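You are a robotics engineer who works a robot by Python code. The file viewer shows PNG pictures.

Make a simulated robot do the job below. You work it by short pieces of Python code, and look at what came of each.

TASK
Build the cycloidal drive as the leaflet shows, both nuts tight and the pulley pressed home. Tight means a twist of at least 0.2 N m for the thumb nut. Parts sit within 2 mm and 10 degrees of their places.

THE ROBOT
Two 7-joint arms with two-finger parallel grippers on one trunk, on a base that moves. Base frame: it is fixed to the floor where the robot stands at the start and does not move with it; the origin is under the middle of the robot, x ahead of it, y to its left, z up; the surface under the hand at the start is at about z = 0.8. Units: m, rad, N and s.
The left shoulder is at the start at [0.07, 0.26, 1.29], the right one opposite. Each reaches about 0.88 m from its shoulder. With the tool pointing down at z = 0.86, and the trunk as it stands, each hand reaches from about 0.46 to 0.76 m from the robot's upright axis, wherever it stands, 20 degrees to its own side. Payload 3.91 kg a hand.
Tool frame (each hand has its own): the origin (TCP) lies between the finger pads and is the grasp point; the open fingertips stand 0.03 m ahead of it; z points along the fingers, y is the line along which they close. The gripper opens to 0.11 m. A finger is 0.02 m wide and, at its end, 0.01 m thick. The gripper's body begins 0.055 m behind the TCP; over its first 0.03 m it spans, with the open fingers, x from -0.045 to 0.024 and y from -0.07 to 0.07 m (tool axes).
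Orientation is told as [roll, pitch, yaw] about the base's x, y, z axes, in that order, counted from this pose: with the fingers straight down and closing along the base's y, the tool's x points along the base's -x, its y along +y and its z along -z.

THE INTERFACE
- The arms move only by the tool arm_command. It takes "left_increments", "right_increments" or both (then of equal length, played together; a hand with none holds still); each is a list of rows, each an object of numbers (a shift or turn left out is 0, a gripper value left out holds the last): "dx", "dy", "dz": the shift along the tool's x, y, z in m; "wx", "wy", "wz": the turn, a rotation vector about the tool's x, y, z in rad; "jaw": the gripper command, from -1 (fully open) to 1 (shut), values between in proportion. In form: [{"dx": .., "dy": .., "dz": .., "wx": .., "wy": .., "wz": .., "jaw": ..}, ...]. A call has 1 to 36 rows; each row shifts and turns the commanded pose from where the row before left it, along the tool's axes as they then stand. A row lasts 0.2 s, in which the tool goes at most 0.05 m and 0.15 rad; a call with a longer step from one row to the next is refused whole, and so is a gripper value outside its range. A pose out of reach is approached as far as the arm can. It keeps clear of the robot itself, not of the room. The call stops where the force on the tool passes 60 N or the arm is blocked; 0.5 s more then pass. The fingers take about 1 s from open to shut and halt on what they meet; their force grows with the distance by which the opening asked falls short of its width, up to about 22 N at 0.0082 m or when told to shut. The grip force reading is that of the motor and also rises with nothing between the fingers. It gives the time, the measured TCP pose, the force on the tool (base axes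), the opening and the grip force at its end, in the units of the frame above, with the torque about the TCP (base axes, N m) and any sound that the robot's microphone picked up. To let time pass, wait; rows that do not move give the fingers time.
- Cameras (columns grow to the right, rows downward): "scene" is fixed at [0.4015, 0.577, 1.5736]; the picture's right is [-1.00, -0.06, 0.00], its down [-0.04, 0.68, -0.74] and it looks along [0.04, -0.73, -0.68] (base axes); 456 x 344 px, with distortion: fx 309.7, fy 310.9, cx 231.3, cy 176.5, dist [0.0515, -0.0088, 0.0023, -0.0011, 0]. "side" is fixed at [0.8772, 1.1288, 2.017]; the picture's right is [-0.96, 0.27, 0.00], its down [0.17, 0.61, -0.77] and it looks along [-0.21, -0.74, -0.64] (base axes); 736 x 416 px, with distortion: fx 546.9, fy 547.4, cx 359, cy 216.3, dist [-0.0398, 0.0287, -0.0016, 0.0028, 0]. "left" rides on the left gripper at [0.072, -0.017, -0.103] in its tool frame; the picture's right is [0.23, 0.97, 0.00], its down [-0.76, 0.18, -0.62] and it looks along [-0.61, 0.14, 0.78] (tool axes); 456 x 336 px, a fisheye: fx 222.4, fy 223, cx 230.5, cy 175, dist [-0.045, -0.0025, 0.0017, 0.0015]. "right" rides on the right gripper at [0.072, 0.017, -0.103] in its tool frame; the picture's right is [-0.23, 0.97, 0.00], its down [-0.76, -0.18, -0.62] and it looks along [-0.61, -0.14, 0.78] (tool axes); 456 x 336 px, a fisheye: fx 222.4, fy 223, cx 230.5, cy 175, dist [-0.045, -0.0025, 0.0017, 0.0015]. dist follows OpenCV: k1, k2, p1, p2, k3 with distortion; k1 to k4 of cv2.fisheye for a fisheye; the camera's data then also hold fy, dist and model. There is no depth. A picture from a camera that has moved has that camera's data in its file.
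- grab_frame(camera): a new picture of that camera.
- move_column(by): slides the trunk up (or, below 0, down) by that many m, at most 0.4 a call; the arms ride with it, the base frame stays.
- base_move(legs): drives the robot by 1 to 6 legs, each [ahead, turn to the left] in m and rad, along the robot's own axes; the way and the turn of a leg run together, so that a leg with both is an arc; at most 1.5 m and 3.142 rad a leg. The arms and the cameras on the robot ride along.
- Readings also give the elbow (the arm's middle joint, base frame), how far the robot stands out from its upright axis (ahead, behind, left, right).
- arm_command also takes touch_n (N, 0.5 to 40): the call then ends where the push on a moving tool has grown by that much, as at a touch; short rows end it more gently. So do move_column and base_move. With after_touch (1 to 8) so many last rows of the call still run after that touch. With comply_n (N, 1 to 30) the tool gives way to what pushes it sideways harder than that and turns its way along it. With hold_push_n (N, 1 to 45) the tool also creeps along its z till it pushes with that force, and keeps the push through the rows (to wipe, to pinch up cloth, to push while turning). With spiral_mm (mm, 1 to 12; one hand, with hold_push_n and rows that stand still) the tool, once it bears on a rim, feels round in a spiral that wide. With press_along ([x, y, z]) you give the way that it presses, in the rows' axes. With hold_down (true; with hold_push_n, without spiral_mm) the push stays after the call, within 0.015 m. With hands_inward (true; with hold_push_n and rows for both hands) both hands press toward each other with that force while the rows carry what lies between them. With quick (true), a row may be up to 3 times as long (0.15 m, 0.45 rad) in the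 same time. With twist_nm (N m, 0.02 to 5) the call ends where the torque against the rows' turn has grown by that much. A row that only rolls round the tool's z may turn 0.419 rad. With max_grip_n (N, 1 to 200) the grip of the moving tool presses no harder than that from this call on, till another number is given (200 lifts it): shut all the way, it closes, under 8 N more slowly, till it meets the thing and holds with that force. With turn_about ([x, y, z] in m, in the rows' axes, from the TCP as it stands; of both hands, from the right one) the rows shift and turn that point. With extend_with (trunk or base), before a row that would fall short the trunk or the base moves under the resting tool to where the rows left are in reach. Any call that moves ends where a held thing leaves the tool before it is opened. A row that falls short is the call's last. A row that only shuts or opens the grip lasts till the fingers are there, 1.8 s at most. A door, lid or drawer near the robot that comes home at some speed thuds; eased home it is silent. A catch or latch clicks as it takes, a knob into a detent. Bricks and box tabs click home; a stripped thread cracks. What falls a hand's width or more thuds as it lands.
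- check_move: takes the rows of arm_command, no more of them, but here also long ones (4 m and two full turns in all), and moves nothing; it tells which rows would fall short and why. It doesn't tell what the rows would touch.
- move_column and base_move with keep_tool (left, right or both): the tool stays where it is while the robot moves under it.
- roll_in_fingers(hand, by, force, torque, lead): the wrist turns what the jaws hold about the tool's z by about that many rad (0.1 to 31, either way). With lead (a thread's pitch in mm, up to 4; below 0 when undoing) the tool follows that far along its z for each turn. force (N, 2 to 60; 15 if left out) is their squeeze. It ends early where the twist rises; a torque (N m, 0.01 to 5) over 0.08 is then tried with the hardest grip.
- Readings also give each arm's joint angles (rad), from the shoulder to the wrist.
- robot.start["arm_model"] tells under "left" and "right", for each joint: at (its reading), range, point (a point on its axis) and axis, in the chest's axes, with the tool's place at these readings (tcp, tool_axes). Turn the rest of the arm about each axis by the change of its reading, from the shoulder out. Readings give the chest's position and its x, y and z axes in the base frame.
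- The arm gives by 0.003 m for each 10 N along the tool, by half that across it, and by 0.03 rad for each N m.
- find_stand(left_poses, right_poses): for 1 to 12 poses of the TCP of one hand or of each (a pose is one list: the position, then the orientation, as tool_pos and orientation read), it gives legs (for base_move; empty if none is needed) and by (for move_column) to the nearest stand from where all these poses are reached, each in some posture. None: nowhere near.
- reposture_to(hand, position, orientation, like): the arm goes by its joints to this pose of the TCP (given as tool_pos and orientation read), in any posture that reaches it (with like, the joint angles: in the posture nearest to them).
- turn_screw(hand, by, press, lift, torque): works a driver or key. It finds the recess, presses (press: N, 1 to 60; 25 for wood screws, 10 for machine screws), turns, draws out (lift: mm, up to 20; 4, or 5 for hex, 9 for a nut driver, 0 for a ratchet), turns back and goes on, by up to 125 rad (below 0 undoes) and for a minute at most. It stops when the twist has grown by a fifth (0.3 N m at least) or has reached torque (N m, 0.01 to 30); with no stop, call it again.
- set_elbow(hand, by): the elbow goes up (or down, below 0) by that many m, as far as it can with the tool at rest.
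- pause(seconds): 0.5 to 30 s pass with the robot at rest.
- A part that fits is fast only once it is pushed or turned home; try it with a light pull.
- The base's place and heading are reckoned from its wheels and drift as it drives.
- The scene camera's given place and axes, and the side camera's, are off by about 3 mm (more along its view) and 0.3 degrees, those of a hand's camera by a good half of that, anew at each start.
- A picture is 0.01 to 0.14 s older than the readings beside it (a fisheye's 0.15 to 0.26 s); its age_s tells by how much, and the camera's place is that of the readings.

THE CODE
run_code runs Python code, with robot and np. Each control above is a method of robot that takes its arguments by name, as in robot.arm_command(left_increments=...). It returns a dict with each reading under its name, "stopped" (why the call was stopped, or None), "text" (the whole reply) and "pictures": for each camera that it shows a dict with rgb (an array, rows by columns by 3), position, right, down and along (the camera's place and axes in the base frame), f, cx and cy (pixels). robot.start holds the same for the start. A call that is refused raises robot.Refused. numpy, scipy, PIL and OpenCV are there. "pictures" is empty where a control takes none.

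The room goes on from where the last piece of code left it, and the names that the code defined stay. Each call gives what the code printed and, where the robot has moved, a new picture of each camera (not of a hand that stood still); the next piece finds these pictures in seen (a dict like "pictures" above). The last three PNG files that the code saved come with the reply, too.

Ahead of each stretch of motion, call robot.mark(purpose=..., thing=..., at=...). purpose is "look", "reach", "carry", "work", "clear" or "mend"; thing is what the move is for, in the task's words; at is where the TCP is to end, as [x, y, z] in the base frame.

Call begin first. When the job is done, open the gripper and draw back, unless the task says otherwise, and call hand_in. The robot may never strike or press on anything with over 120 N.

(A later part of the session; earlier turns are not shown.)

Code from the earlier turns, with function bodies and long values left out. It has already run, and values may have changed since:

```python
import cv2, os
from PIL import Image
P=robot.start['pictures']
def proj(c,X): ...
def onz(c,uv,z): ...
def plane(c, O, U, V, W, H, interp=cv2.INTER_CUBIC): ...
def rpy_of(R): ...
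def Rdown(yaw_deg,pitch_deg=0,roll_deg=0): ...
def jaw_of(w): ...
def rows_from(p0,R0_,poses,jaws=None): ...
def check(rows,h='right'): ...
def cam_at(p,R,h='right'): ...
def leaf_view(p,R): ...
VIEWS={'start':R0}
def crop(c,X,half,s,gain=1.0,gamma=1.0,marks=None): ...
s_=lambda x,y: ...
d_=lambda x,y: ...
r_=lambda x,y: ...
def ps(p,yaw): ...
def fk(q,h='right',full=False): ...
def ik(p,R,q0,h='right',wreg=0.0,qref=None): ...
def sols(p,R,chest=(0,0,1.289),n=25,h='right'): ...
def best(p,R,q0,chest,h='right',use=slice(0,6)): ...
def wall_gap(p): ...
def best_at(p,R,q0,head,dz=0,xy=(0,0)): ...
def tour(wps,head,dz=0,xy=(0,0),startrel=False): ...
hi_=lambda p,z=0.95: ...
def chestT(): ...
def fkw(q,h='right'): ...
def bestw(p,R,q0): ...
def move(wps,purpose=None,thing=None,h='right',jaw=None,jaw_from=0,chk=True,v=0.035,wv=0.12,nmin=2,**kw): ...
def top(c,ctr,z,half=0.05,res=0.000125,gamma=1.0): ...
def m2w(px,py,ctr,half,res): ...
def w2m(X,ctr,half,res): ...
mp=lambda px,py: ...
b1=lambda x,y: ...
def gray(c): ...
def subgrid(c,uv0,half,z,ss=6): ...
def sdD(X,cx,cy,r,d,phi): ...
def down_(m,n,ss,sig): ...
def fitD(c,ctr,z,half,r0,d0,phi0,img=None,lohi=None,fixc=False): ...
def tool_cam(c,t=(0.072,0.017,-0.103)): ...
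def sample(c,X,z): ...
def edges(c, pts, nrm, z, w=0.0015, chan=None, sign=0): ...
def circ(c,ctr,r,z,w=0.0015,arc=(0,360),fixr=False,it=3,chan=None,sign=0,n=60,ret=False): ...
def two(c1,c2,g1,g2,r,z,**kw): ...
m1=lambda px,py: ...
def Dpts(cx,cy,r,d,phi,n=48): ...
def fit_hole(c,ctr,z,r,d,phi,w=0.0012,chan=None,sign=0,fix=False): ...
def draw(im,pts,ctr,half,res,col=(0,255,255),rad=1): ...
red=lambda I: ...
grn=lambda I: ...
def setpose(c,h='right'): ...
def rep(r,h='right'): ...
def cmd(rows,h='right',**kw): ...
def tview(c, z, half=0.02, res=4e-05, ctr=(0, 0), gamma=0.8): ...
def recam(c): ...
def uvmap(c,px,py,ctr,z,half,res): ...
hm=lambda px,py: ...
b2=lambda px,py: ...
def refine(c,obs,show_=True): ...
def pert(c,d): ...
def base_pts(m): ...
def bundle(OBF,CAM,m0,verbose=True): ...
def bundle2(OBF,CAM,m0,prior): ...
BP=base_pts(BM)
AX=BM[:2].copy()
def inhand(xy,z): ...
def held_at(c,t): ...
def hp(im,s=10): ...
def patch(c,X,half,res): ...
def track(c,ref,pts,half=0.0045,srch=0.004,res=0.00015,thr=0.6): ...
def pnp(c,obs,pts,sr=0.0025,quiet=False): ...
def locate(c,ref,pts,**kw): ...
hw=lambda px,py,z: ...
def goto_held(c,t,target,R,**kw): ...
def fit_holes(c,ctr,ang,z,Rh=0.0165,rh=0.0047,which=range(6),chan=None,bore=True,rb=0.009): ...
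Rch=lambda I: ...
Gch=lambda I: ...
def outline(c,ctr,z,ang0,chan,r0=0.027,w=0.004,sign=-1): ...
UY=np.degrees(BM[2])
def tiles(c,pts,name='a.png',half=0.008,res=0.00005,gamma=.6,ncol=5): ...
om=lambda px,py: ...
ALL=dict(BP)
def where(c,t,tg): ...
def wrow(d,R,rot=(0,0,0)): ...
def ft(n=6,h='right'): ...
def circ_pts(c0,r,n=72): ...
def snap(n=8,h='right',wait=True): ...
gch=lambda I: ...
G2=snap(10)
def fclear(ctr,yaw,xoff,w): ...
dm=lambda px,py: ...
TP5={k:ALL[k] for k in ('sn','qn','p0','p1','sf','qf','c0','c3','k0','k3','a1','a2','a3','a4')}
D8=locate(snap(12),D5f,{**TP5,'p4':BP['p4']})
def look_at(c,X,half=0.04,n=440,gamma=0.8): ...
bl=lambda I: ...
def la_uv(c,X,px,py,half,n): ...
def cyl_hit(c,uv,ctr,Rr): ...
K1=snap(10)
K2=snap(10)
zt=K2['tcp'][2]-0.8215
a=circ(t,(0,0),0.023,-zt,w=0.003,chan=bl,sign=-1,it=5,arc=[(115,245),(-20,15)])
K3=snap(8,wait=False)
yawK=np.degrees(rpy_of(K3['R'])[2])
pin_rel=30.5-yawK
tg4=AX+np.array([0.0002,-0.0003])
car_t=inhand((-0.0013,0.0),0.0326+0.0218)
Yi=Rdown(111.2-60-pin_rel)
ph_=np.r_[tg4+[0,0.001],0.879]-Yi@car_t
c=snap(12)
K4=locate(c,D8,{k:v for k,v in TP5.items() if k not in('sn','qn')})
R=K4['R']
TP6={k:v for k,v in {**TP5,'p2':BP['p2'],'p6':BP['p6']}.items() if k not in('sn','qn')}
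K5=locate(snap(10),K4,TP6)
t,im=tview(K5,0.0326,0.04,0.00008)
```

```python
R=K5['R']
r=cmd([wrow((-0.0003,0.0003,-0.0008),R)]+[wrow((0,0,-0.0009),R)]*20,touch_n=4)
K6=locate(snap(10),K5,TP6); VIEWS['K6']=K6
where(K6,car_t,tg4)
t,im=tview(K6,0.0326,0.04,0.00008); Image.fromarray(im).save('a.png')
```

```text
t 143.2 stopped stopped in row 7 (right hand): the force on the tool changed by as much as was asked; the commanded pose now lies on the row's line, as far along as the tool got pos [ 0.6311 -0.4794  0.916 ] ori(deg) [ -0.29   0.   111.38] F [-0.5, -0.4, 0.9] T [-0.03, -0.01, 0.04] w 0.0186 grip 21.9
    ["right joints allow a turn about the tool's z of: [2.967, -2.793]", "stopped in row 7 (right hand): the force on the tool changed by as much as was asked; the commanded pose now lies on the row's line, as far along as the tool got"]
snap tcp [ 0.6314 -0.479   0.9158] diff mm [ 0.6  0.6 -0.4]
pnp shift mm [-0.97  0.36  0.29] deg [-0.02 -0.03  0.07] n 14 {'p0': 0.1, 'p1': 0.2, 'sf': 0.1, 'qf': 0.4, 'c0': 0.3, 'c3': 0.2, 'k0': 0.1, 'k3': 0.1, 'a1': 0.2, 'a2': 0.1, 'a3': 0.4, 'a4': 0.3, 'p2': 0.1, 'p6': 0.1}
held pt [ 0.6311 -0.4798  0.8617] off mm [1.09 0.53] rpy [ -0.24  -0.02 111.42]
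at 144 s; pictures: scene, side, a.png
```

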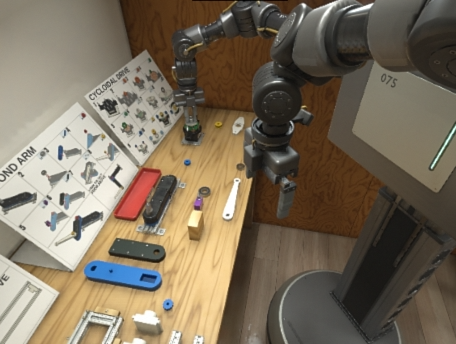

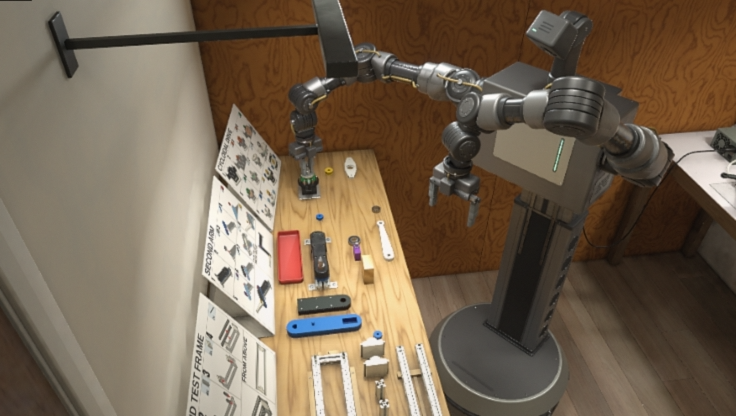

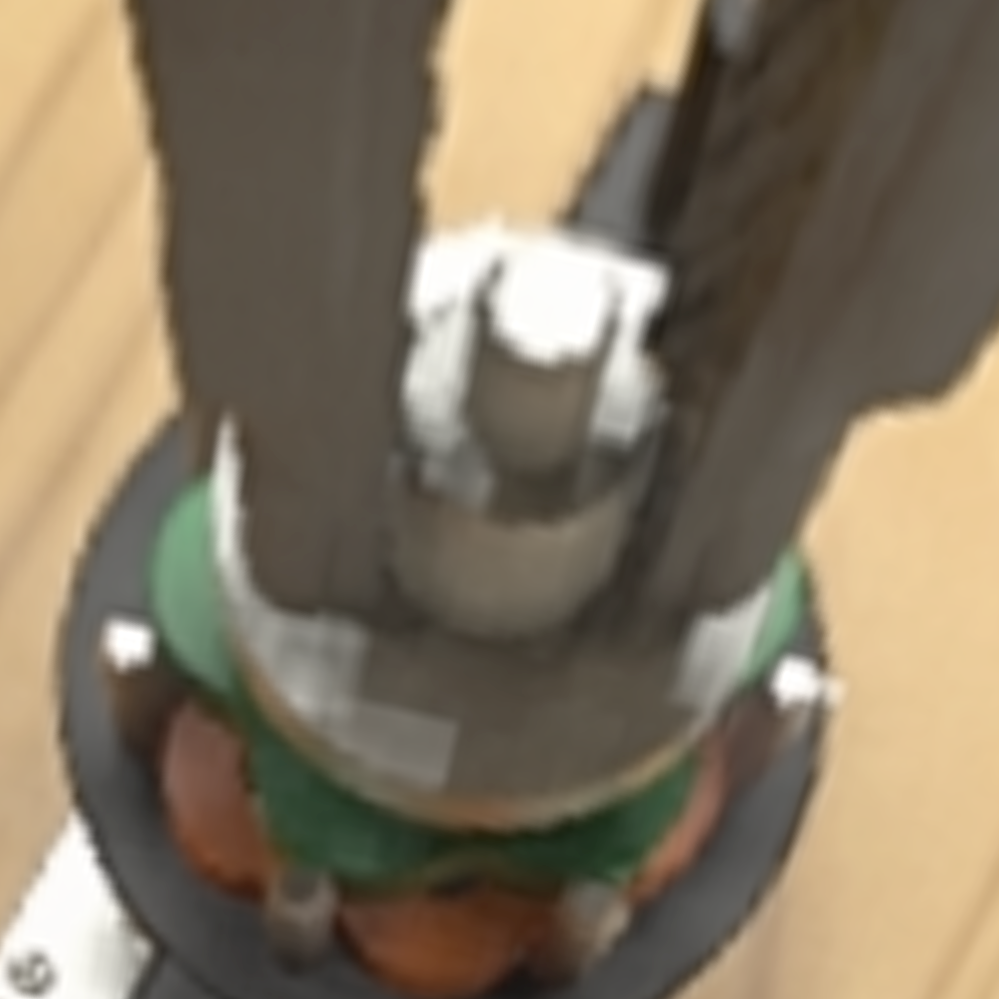

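```python
R=K6['R']
r=cmd([wrow((-0.00017,-0.00022,0),R)]*6+[{}]*8,hold_push_n=3)
K7=locate(snap(10),K6,TP6); VIEWS['K7']=K7
where(K7,car_t,tg4)
t,im=tview(K7,0.0326,0.04,0.00008); Image.fromarray(im).save('a.png')
```

```text
t 147.0 stopped None pos [ 0.6307 -0.4792  0.9074] ori(deg) [ -0.29   0.   111.38] F [0.4, -0.2, 0.3] T [-0.02, -0.01, -0.01] w 0.0186 grip 21.3
    ['right_mean force: [-0.16, -0.07, -0.43]', "right joints allow a turn about the tool's z of: [2.967, -2.793]"]
snap tcp [ 0.6307 -0.4795  0.9076] diff mm [-0.  -0.6  0.5]
pnp shift mm [-0.71 -0.51  0.67] deg [-0.02 -0.08 -0.03] n 14 {'p0': 0.1, 'p1': 0.4, 'sf': 0.3, 'qf': 0.5, 'c0': 0.2, 'c3': 0.2, 'k0': 0.1, 'k3': 0.4, 'a1': 0.1, 'a2': 0.1, 'a3': 0.3, 'a4': 0.1, 'p2': 0.4, 'p6': 0.2}
held pt [ 0.6308 -0.4811  0.8539] off mm [ 0.74 -0.8 ] rpy [ -0.36  -0.03 111.39]
at 148 s; pictures: scene, right, side, a.png
```

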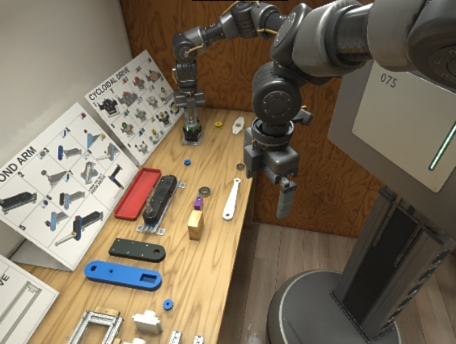

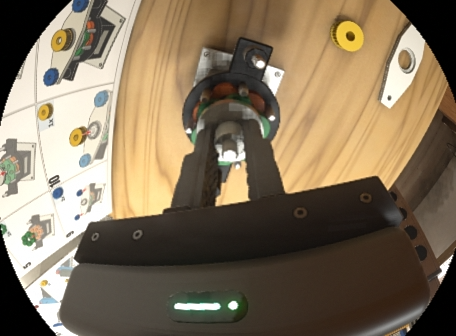

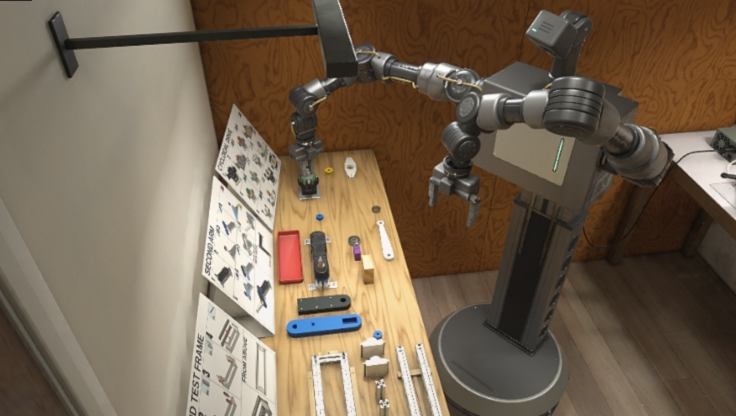

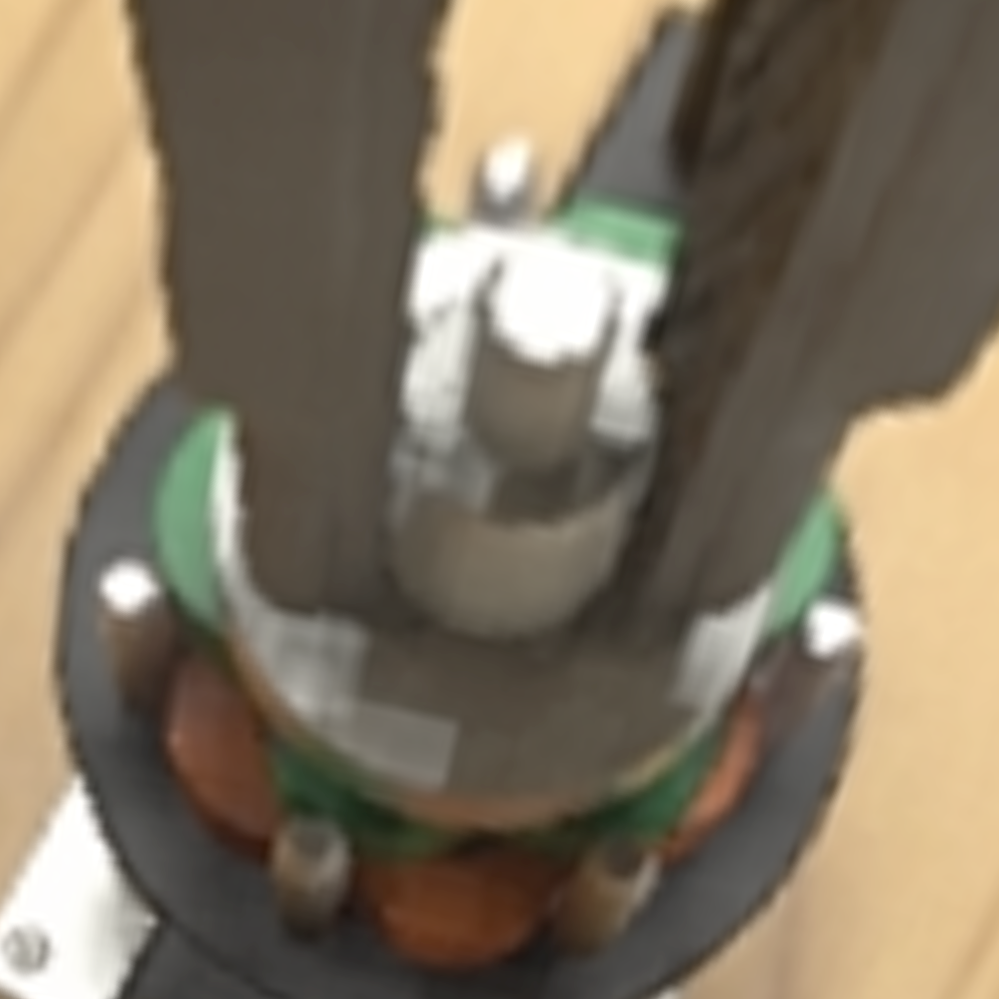

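```python
R=K7['R']
r=cmd([wrow((-0.0004,0.0002,-0.0005),R)]+[wrow((0,0,-0.0007),R)]*10,touch_n=5)
K8=locate(snap(10),K7,TP6); VIEWS['K8']=K8
where(K8,car_t,tg4)
t,im=tview(K8,0.0326,0.04,0.00008); Image.fromarray(im).save('a.png')
Image.fromarray(plane(K1,(0.49,-0.50,0.809),(0,-0.00015,0),(-0.00015,0,0),1000,700)).save('b.png')
Image.fromarray(plane(D8,(0.50,-0.50,0.809),(0,-0.00015,0),(-0.00015,0,0),1150,700)).save('c.png')
```

```text
t 149.0 stopped stopped in row 5 (right hand): the force on the tool changed by as much as was asked; the commanded pose now lies on the row's line, as far along as the tool got pos [ 0.6313 -0.4783  0.907 ] ori(deg) [ -0.29   0.   111.38] F [0.6, 0.3, 0.8] T [-0.03, 0.0, -0.02] w 0.0186 grip 21.5
    ["right joints allow a turn about the tool's z of: [2.967, -2.793]", "stopped in row 5 (right hand): the force on the tool changed by as much as was asked; the commanded pose now lies on the row's line, as far along as the tool got"]
snap tcp [ 0.6307 -0.4788  0.9069] diff mm [-1.  -0.7 -0.1]
pnp shift mm [-0.9  -0.24  1.21] deg [ 0.04 -0.03 -0.01] n 14 {'p0': 0.2, 'p1': 0.1, 'sf': 0.2, 'qf': 0.1, 'c0': 0.1, 'c3': 0.2, 'k0': 0.1, 'k3': 0.1, 'a1': 0.0, 'a2': 0.1, 'a3': 0.2, 'a4': 0.2, 'p2': 0.3, 'p6': 0.1}
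held pt [ 0.6305 -0.4801  0.8537] off mm [0.47 0.2 ] rpy [ -0.25  -0.03 111.41]
at 150 s; pictures: scene, side, a.png, b.png, c.png
```

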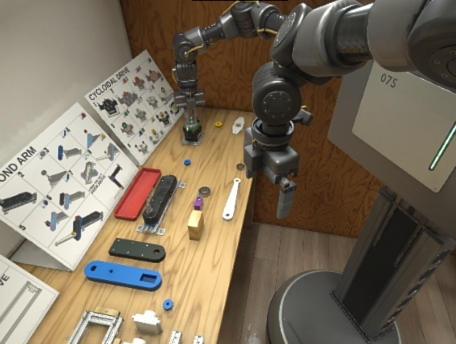

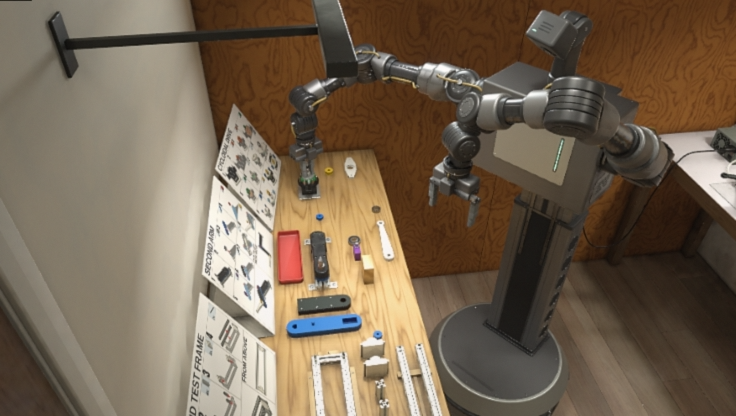

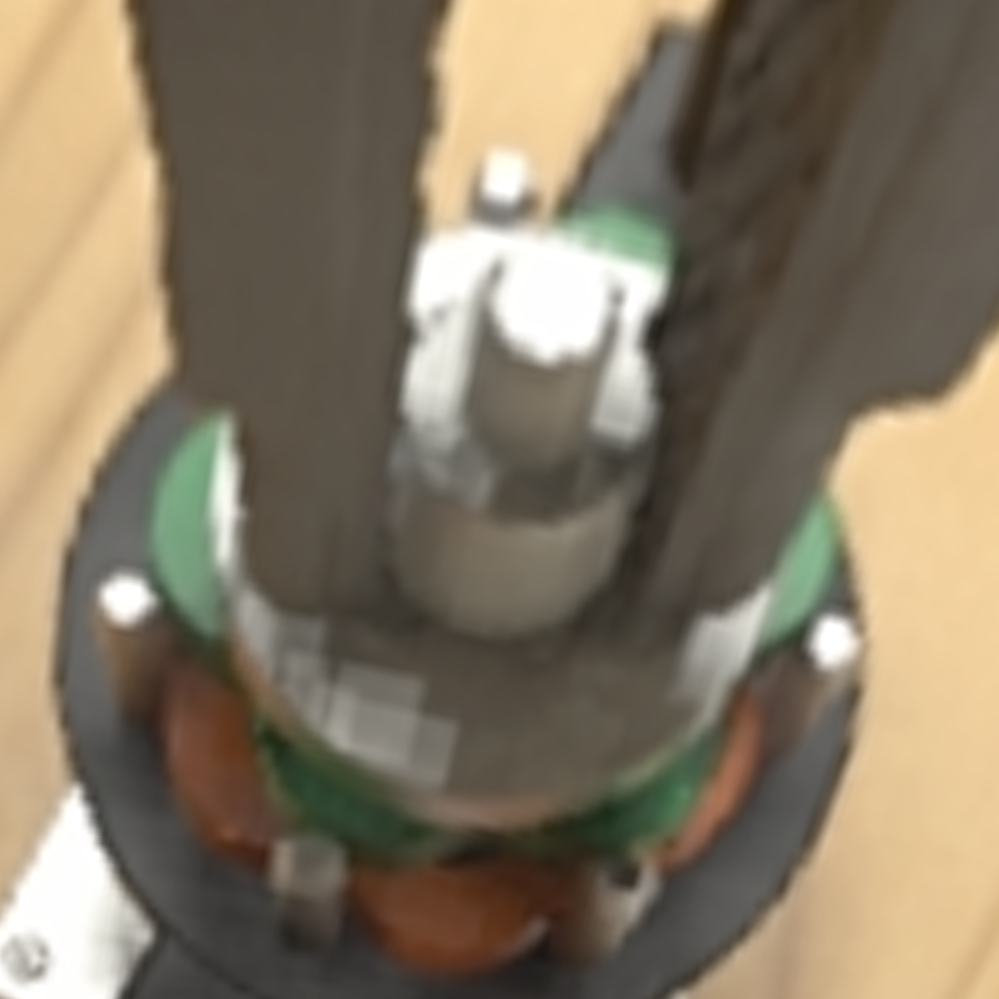

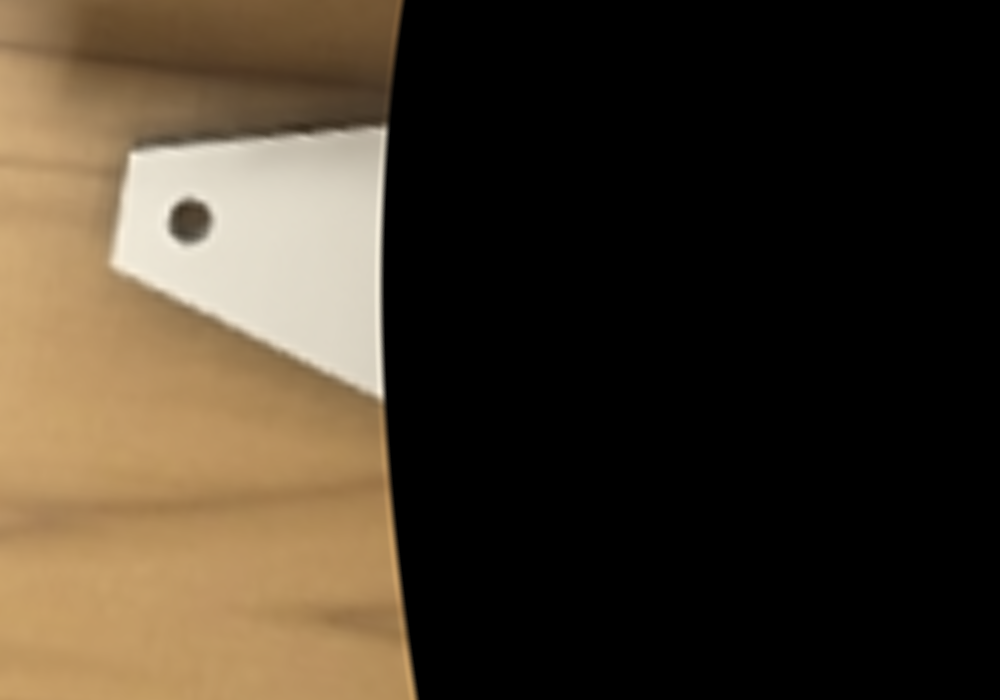

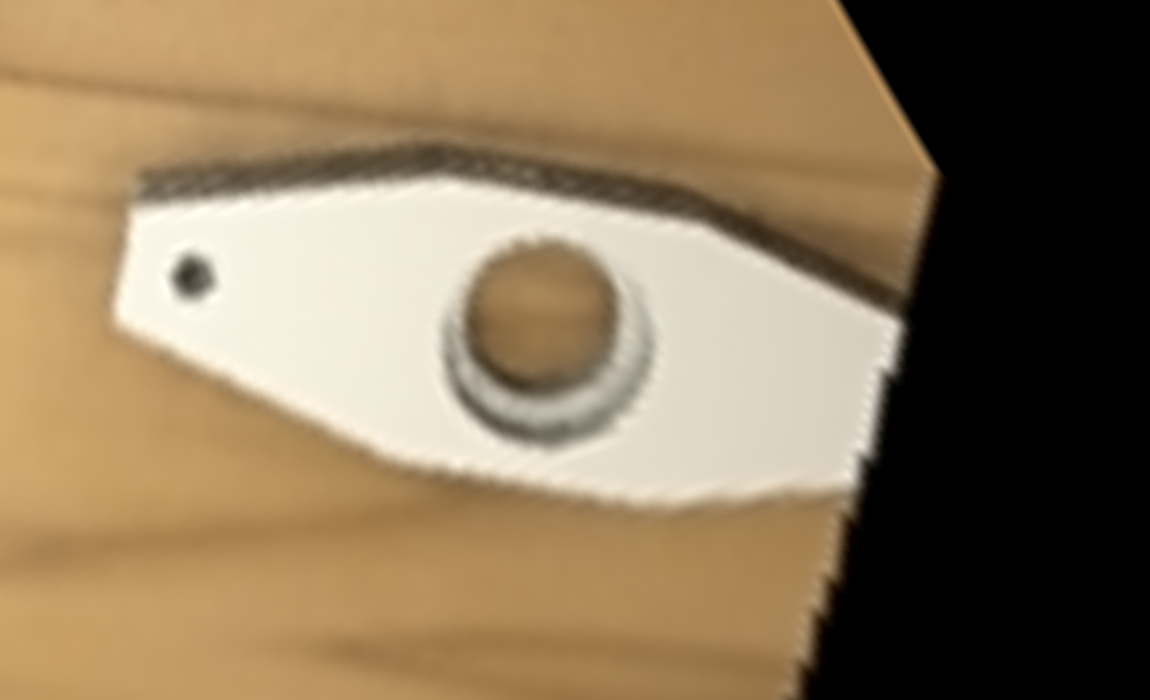

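```python
robot.mark(purpose='clear',thing='output carrier',at=[0.631,-0.479,0.945])
r=cmd([{'jaw':jaw_of(0.034)},{'dz':-0.004},{'dz':-0.010},{'dz':-0.013},{'dz':-0.009},{'dz':-0.004}])
K9=locate(snap(12),D8,TP6); VIEWS['K9']=K9
for z in (0.872,0.873,0.874):
    a=circ(K9,AX,0.023,z,w=0.002,chan=lambda I:I[...,2]+I[...,0],sign=-1,it=4,arc=(150,430)); print(z,(a[0]-AX)*1000,a[1]*1000,a[2])
Image.fromarray(draw(top(K9,AX,0.873,0.05,0.0001,.8),circ_pts(AX,0.023),AX,0.05,0.0001,(255,0,0))).save('b.png')
# wall and camera housing
im=plane(G2,(0.56,-0.56,0.7995),(0,-0.0004,0),(-0.0004,0,0),700,750).copy()
for y in np.arange(-0.60,-0.84,-0.02): cv2.line(im,(int((-0.56-y)/0.0004),0),(int((-0.56-y)/0.0004),749),(0,255,255),1); cv2.putText(im,'%.2f'%y,(int((-0.56-y)/0.0004)-20,740),0,0.4,(255,255,255),1)
im2=plane(P['scene'],(0.46,-0.077,1.36),(-0.0004,0,0),(0,0,-0.0004),700,750).copy()
for x in np.arange(0.44,0.19,-0.02): cv2.line(im2,(int((0.46-x)/0.0004),0),(int((0.46-x)/0.0004),749),(0,255,255),1); cv2.putText(im2,'%.2f'%(0.382-x),(int((0.46-x)/0.0004)-20,740),0,0.4,(255,255,255),1)
Image.fromarray(np.hstack([im,(255*(im2/255.)**.7).astype(np.uint8)])).save('a.png')
```

```text
t 151.4 stopped None pos [ 0.6301 -0.4783  0.9475] ori(deg) [ -0.29   0.   111.38] F [0.0, 1.2, -0.4] T [0.01, 0.01, 0.01] w 0.0339 grip 0.1
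    ["right joints allow a turn about the tool's z of: [2.967, -2.793]"]
snap tcp [ 0.6304 -0.4784  0.9475] diff mm [ 0.8 -0.2 -0.2]
pnp shift mm [-0.7  -0.53 -0.05] deg [ 0.02 -0.02 -0.03] n 14 {'p0': 0.2, 'p1': 0.3, 'sf': 0.1, 'qf': 0.6, 'c0': 0.3, 'c3': 0.1, 'k0': 0.4, 'k3': 0.3, 'a1': 0.1, 'a2': 0.2, 'a3': 0.5, 'a4': 0.5, 'p2': 0.2, 'p6': 0.2}
0.872 [0.2857 1.3916] 23.52097553285625 0.08636444166825502
0.873 [0.3356 0.9847] 23.387189001474948 0.08594593628140582
0.874 [0.3855 0.5778] 23.253406200484907 0.08554439750844178
at 152 s; pictures: scene, right, side, b.png, a.png
```

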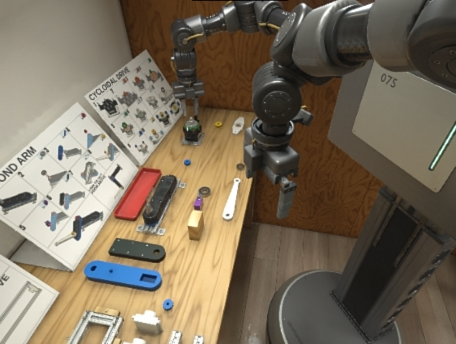

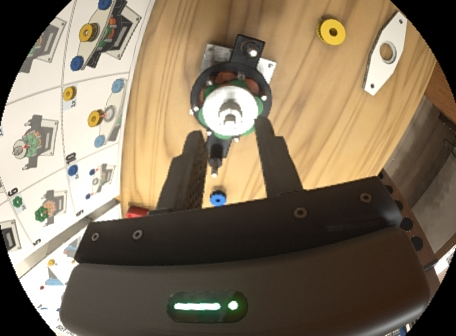

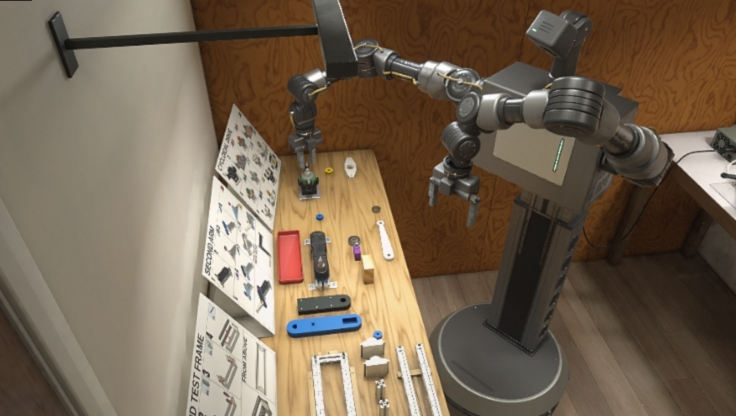

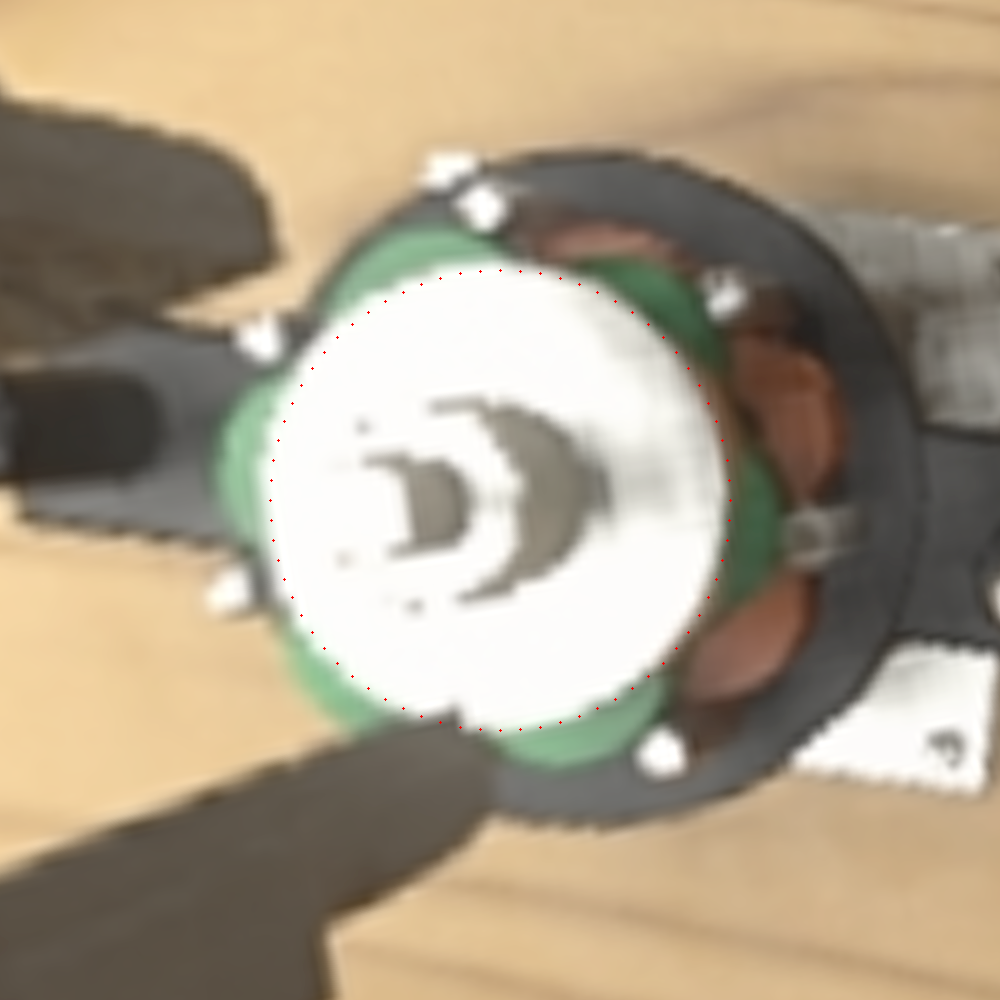

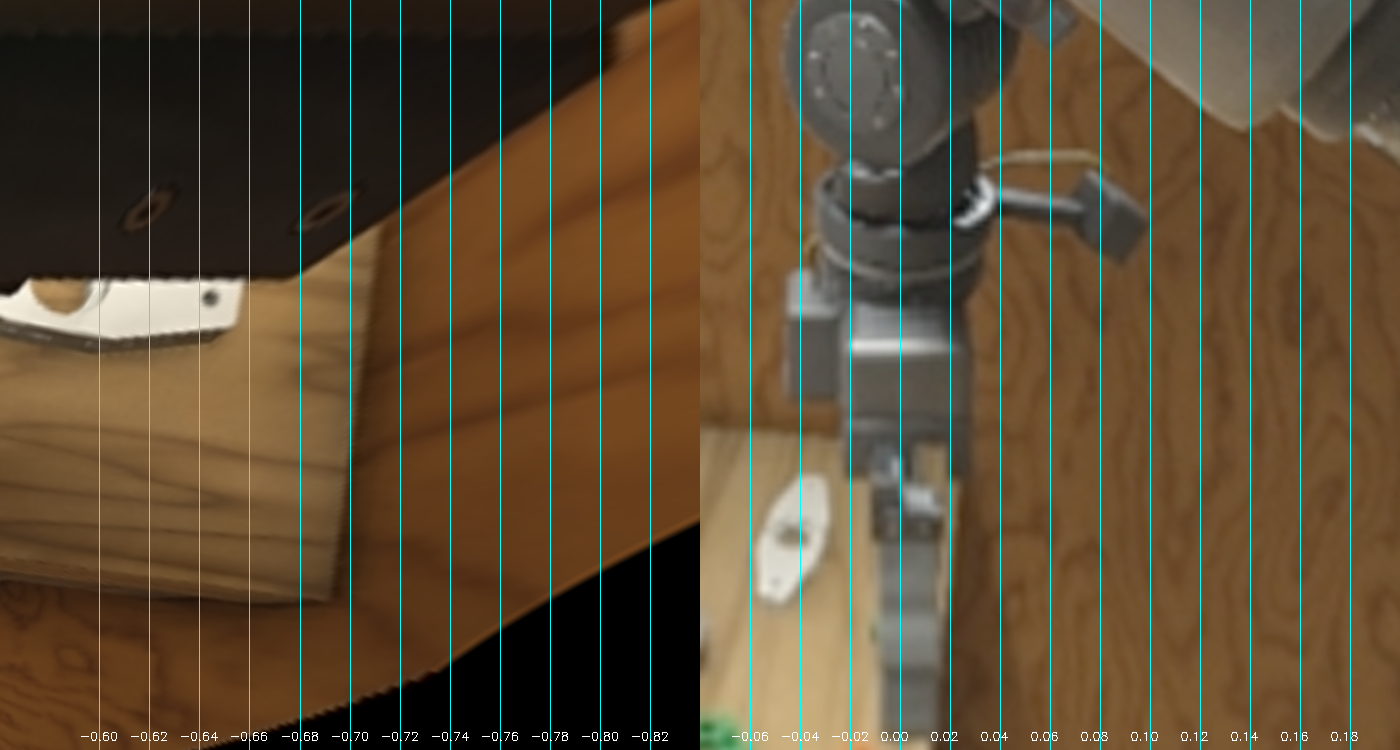

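```python
Yg=Rdown(80); pg=np.array([0.4485,-0.582,0.858])
setpose(K9)
r=move([((0.60,-0.49,0.955),Rdown(107)),((0.51,-0.545,0.93),Rdown(90)),((0.455,-0.578,0.89),Rdown(81)),(pg,Yg)],'reach','bridge',jaw=jaw_of(0.062),jaw_from=2,v=0.03)
R1=snap(10); VIEWS['R1']=R1
Image.fromarray(top(R1,pg,0.809,0.08,0.00015)).save('a.png')
```

```text
t 154.6 stopped None pos [ 0.4477 -0.5822  0.858 ] ori(deg) [ 0.23  0.11 80.39] F [0.2, 0.0, -0.7] T [0.01, -0.01, -0.01] w 0.0619 grip 0.0
   err mm [-0.8 -0.2  0. ] deg [-0.07  0.25  0.39] q [0.843, 1.831, -1.972, 1.576, -0.464, 0.168, 0.503]
    ["right joints allow a turn about the tool's z of: [2.967, -3.665]"]
snap tcp [ 0.4479 -0.5823  0.8587] diff mm [ 0.2 -0.3  1.3]
at 155 s; pictures: scene, right, side, a.png
```

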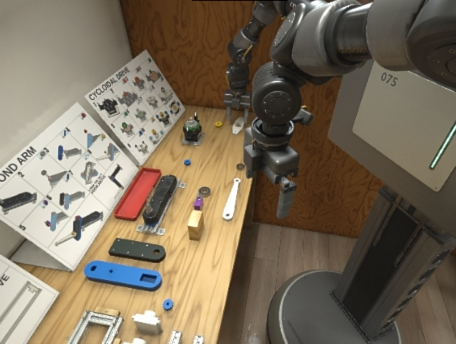

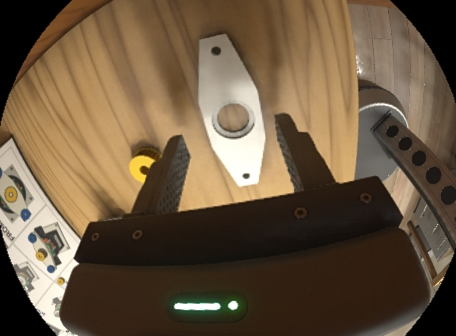

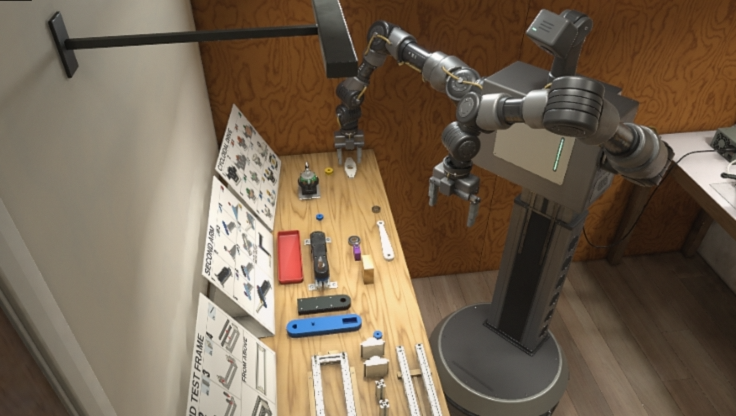

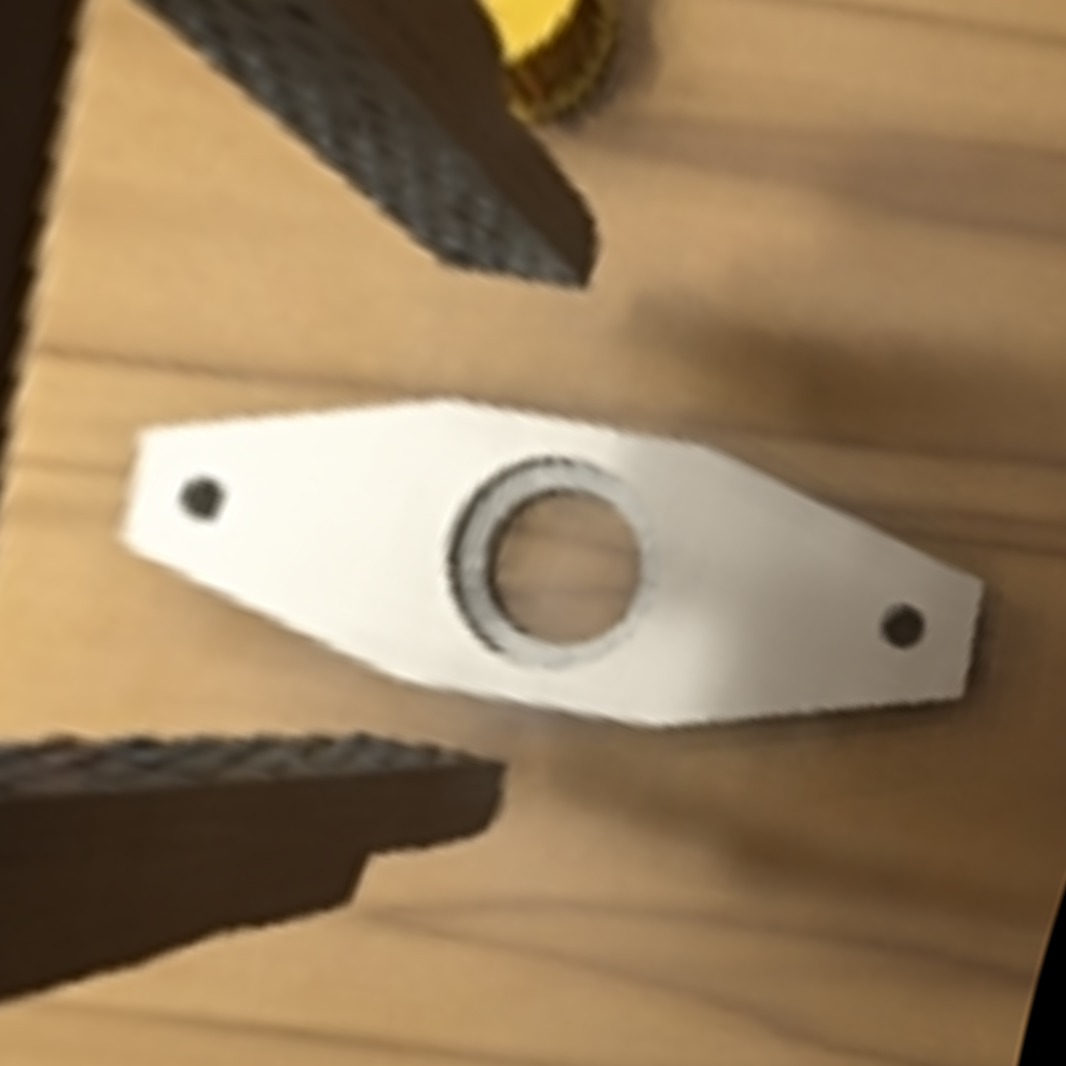

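```python
def bridge_holes(c,g1,g2,z):
    a=circ(c,g1,0.0033,z,w=0.002,chan=bl,sign=1,it=4); b=circ(c,g2,0.0033,z,w=0.002,chan=bl,sign=1,it=4)
    d=a[0]-b[0]; print('holes',a[0]*1000,b[0]*1000,'r',round(a[1]*1000,2),round(b[1]*1000,2),'len',round(np.linalg.norm(d)*1000,2),'ang',round(np.degrees(np.arctan2(d[1],d[0])),2),'mid',(a[0]+b[0])*500)
    return a[0],b[0]
g=lambda px,py,z:onz(R1,uvmap(R1,px,py,pg,0.809,0.08,0.00015),z)[0]
hn,hf=bridge_holes(R1,g(203,498,0.805),g(902,625,0.805),0.805)
d=hn-hf; Yg=Rdown(np.degrees(np.arctan2(d[1],d[0]))); mid=(hn+hf)/2
setpose(R1)
r=move([(np.r_[mid,0.834],Yg)],'reach','bridge',jaw=jaw_of(0.055),v=0.012)
r=cmd([{'dz':0.0012}]*10+[{'dz':-0.0012}],touch_n=2.5,after_touch=1)
R2=snap(8); VIEWS['R2']=R2
t,im=tview(R2,0.026,0.075,0.00015); Image.fromarray(im).save('a.png')
```

```text
holes [ 454.6611 -529.1977] [ 435.0411 -637.0629] r 3.13 3.33 len 109.64 ang 79.69 mid [ 444.8511 -583.1303]
t 156.4 stopped None pos [ 0.4461 -0.5829  0.8352] ori(deg) [-0.34 -0.11 79.81] F [-0.8, 0.1, 0.3] T [-0.01, 0.01, -0.01] w 0.0546 grip 0.0
   err mm [1.25 0.23 1.2 ] deg [ 0.05 -0.36  0.12] q [0.841, 1.772, -2.066, 1.534, -0.353, 0.166, 0.543]
    ["right joints allow a turn about the tool's z of: [2.618, -3.665]"]
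t 158.9 stopped None pos [ 0.4462 -0.5825  0.8314] ori(deg) [-0.34 -0.11 79.81] F [0.0, -0.1, 0.5] T [0.0, -0.01, 0.03] w 0.0546 grip 0.0
    ["right joints allow a turn about the tool's z of: [2.967, -3.665]", 'a touch in row 7; it went on from row 11']
snap tcp [ 0.4461 -0.5834  0.8313] diff mm [-0.2 -1.7 -0.2]
at 159 s; pictures: scene, right, side, a.png
```

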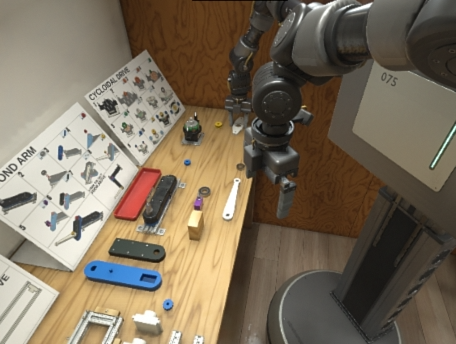

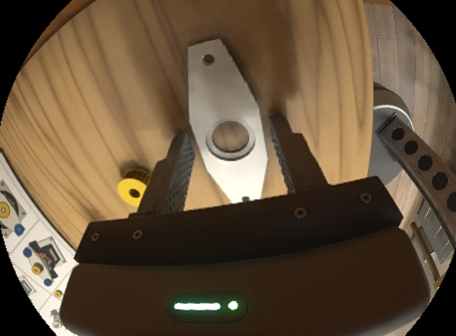

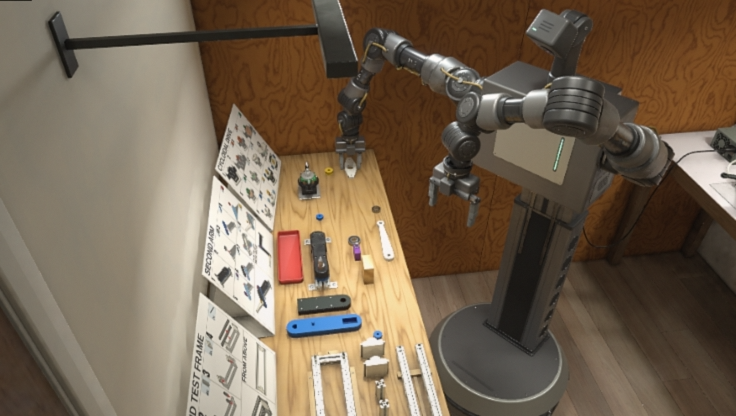

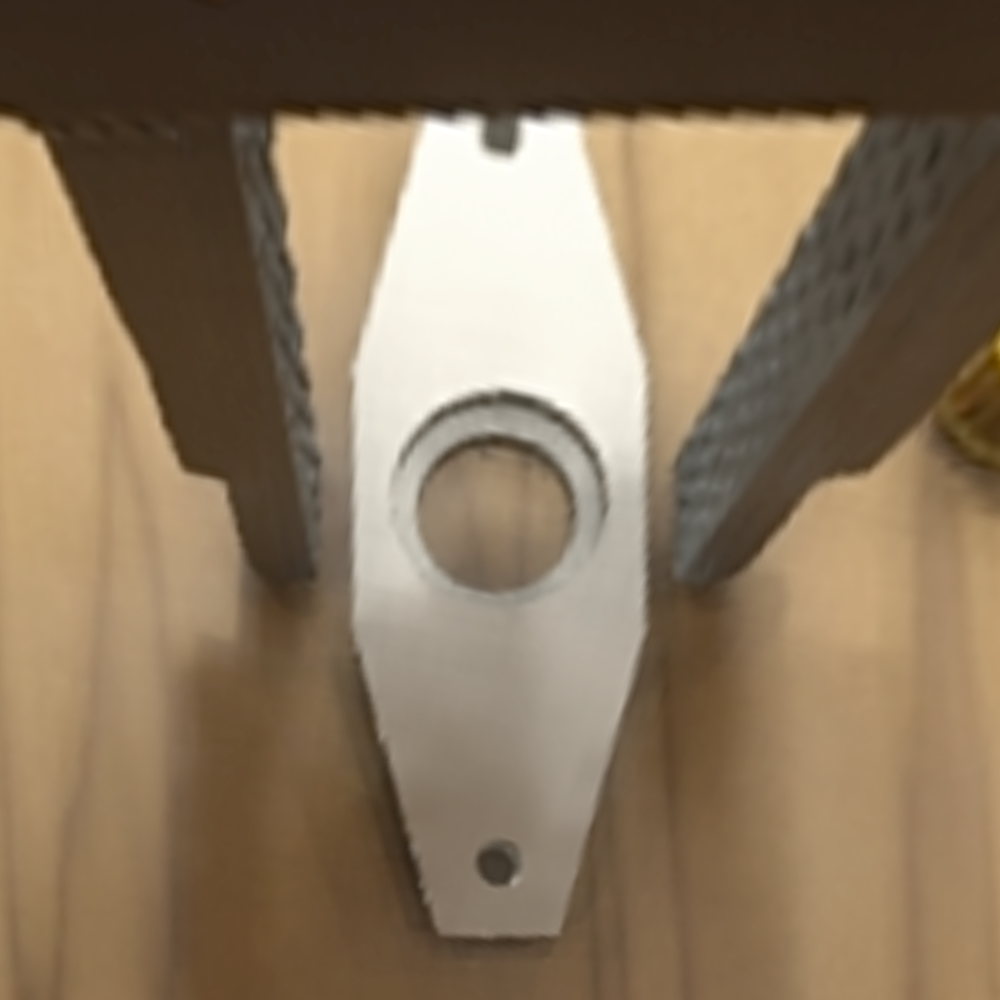

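```python
r=cmd([{'jaw':1.0}])
br_t=inhand((0.0,0.0),0.032)
Yi=Rdown(UY+180)
ph_=np.r_[AX,0.899]-Yi@br_t
setpose(R2)
r=move([((0.450,-0.578,0.885),Rdown(80)),((0.52,-0.535,0.948),Rdown(81)),((0.618,-0.486,0.955),Yi),(ph_,Yi)],'carry','bridge',v=0.028)
c=snap(12); R3=c; VIEWS['R3']=c
t,im=tview(c,0.026,0.075,0.00015); Image.fromarray(im).save('a.png')
Image.fromarray(draw(top(c,AX,0.893,0.085,0.00014,.7),onz(c,proj(c,list(ALL.values())),0.893)[:,:2],AX,0.085,0.00014,(255,0,0),2)).save('b.png')
```

```text
t 160.4 stopped None pos [ 0.4466 -0.583   0.8312] ori(deg) [-0.34 -0.11 79.41] F [-0.3, 1.2, 0.7] T [0.07, -0.03, 0.01] w 0.0433 grip 21.8
    ['right_mean force: [-0.17, -0.12, 0.28]', "right joints allow a turn about the tool's z of: [2.967, -3.665]"]
t 163.6 stopped None pos [ 0.6316 -0.4814  0.928 ] ori(deg) [ 0.17 -0.06 81.99] F [0.0, 0.1, -0.2] T [0.0, 0.01, 0.02] w 0.0433 grip 22.1
   err mm [ 1.79 -1.41 -3.  ] deg [ 0.08  0.16 -0.48] q [0.754, 1.557, -1.122, 1.3, -1.215, 0.087, 0.426]
    ["right joints allow a turn about the tool's z of: [2.443, -3.316]"]
snap tcp [ 0.6311 -0.4815  0.928 ] diff mm [-1.   0.1  0.1]
at 164 s; pictures: scene, right, side, a.png, b.png
```

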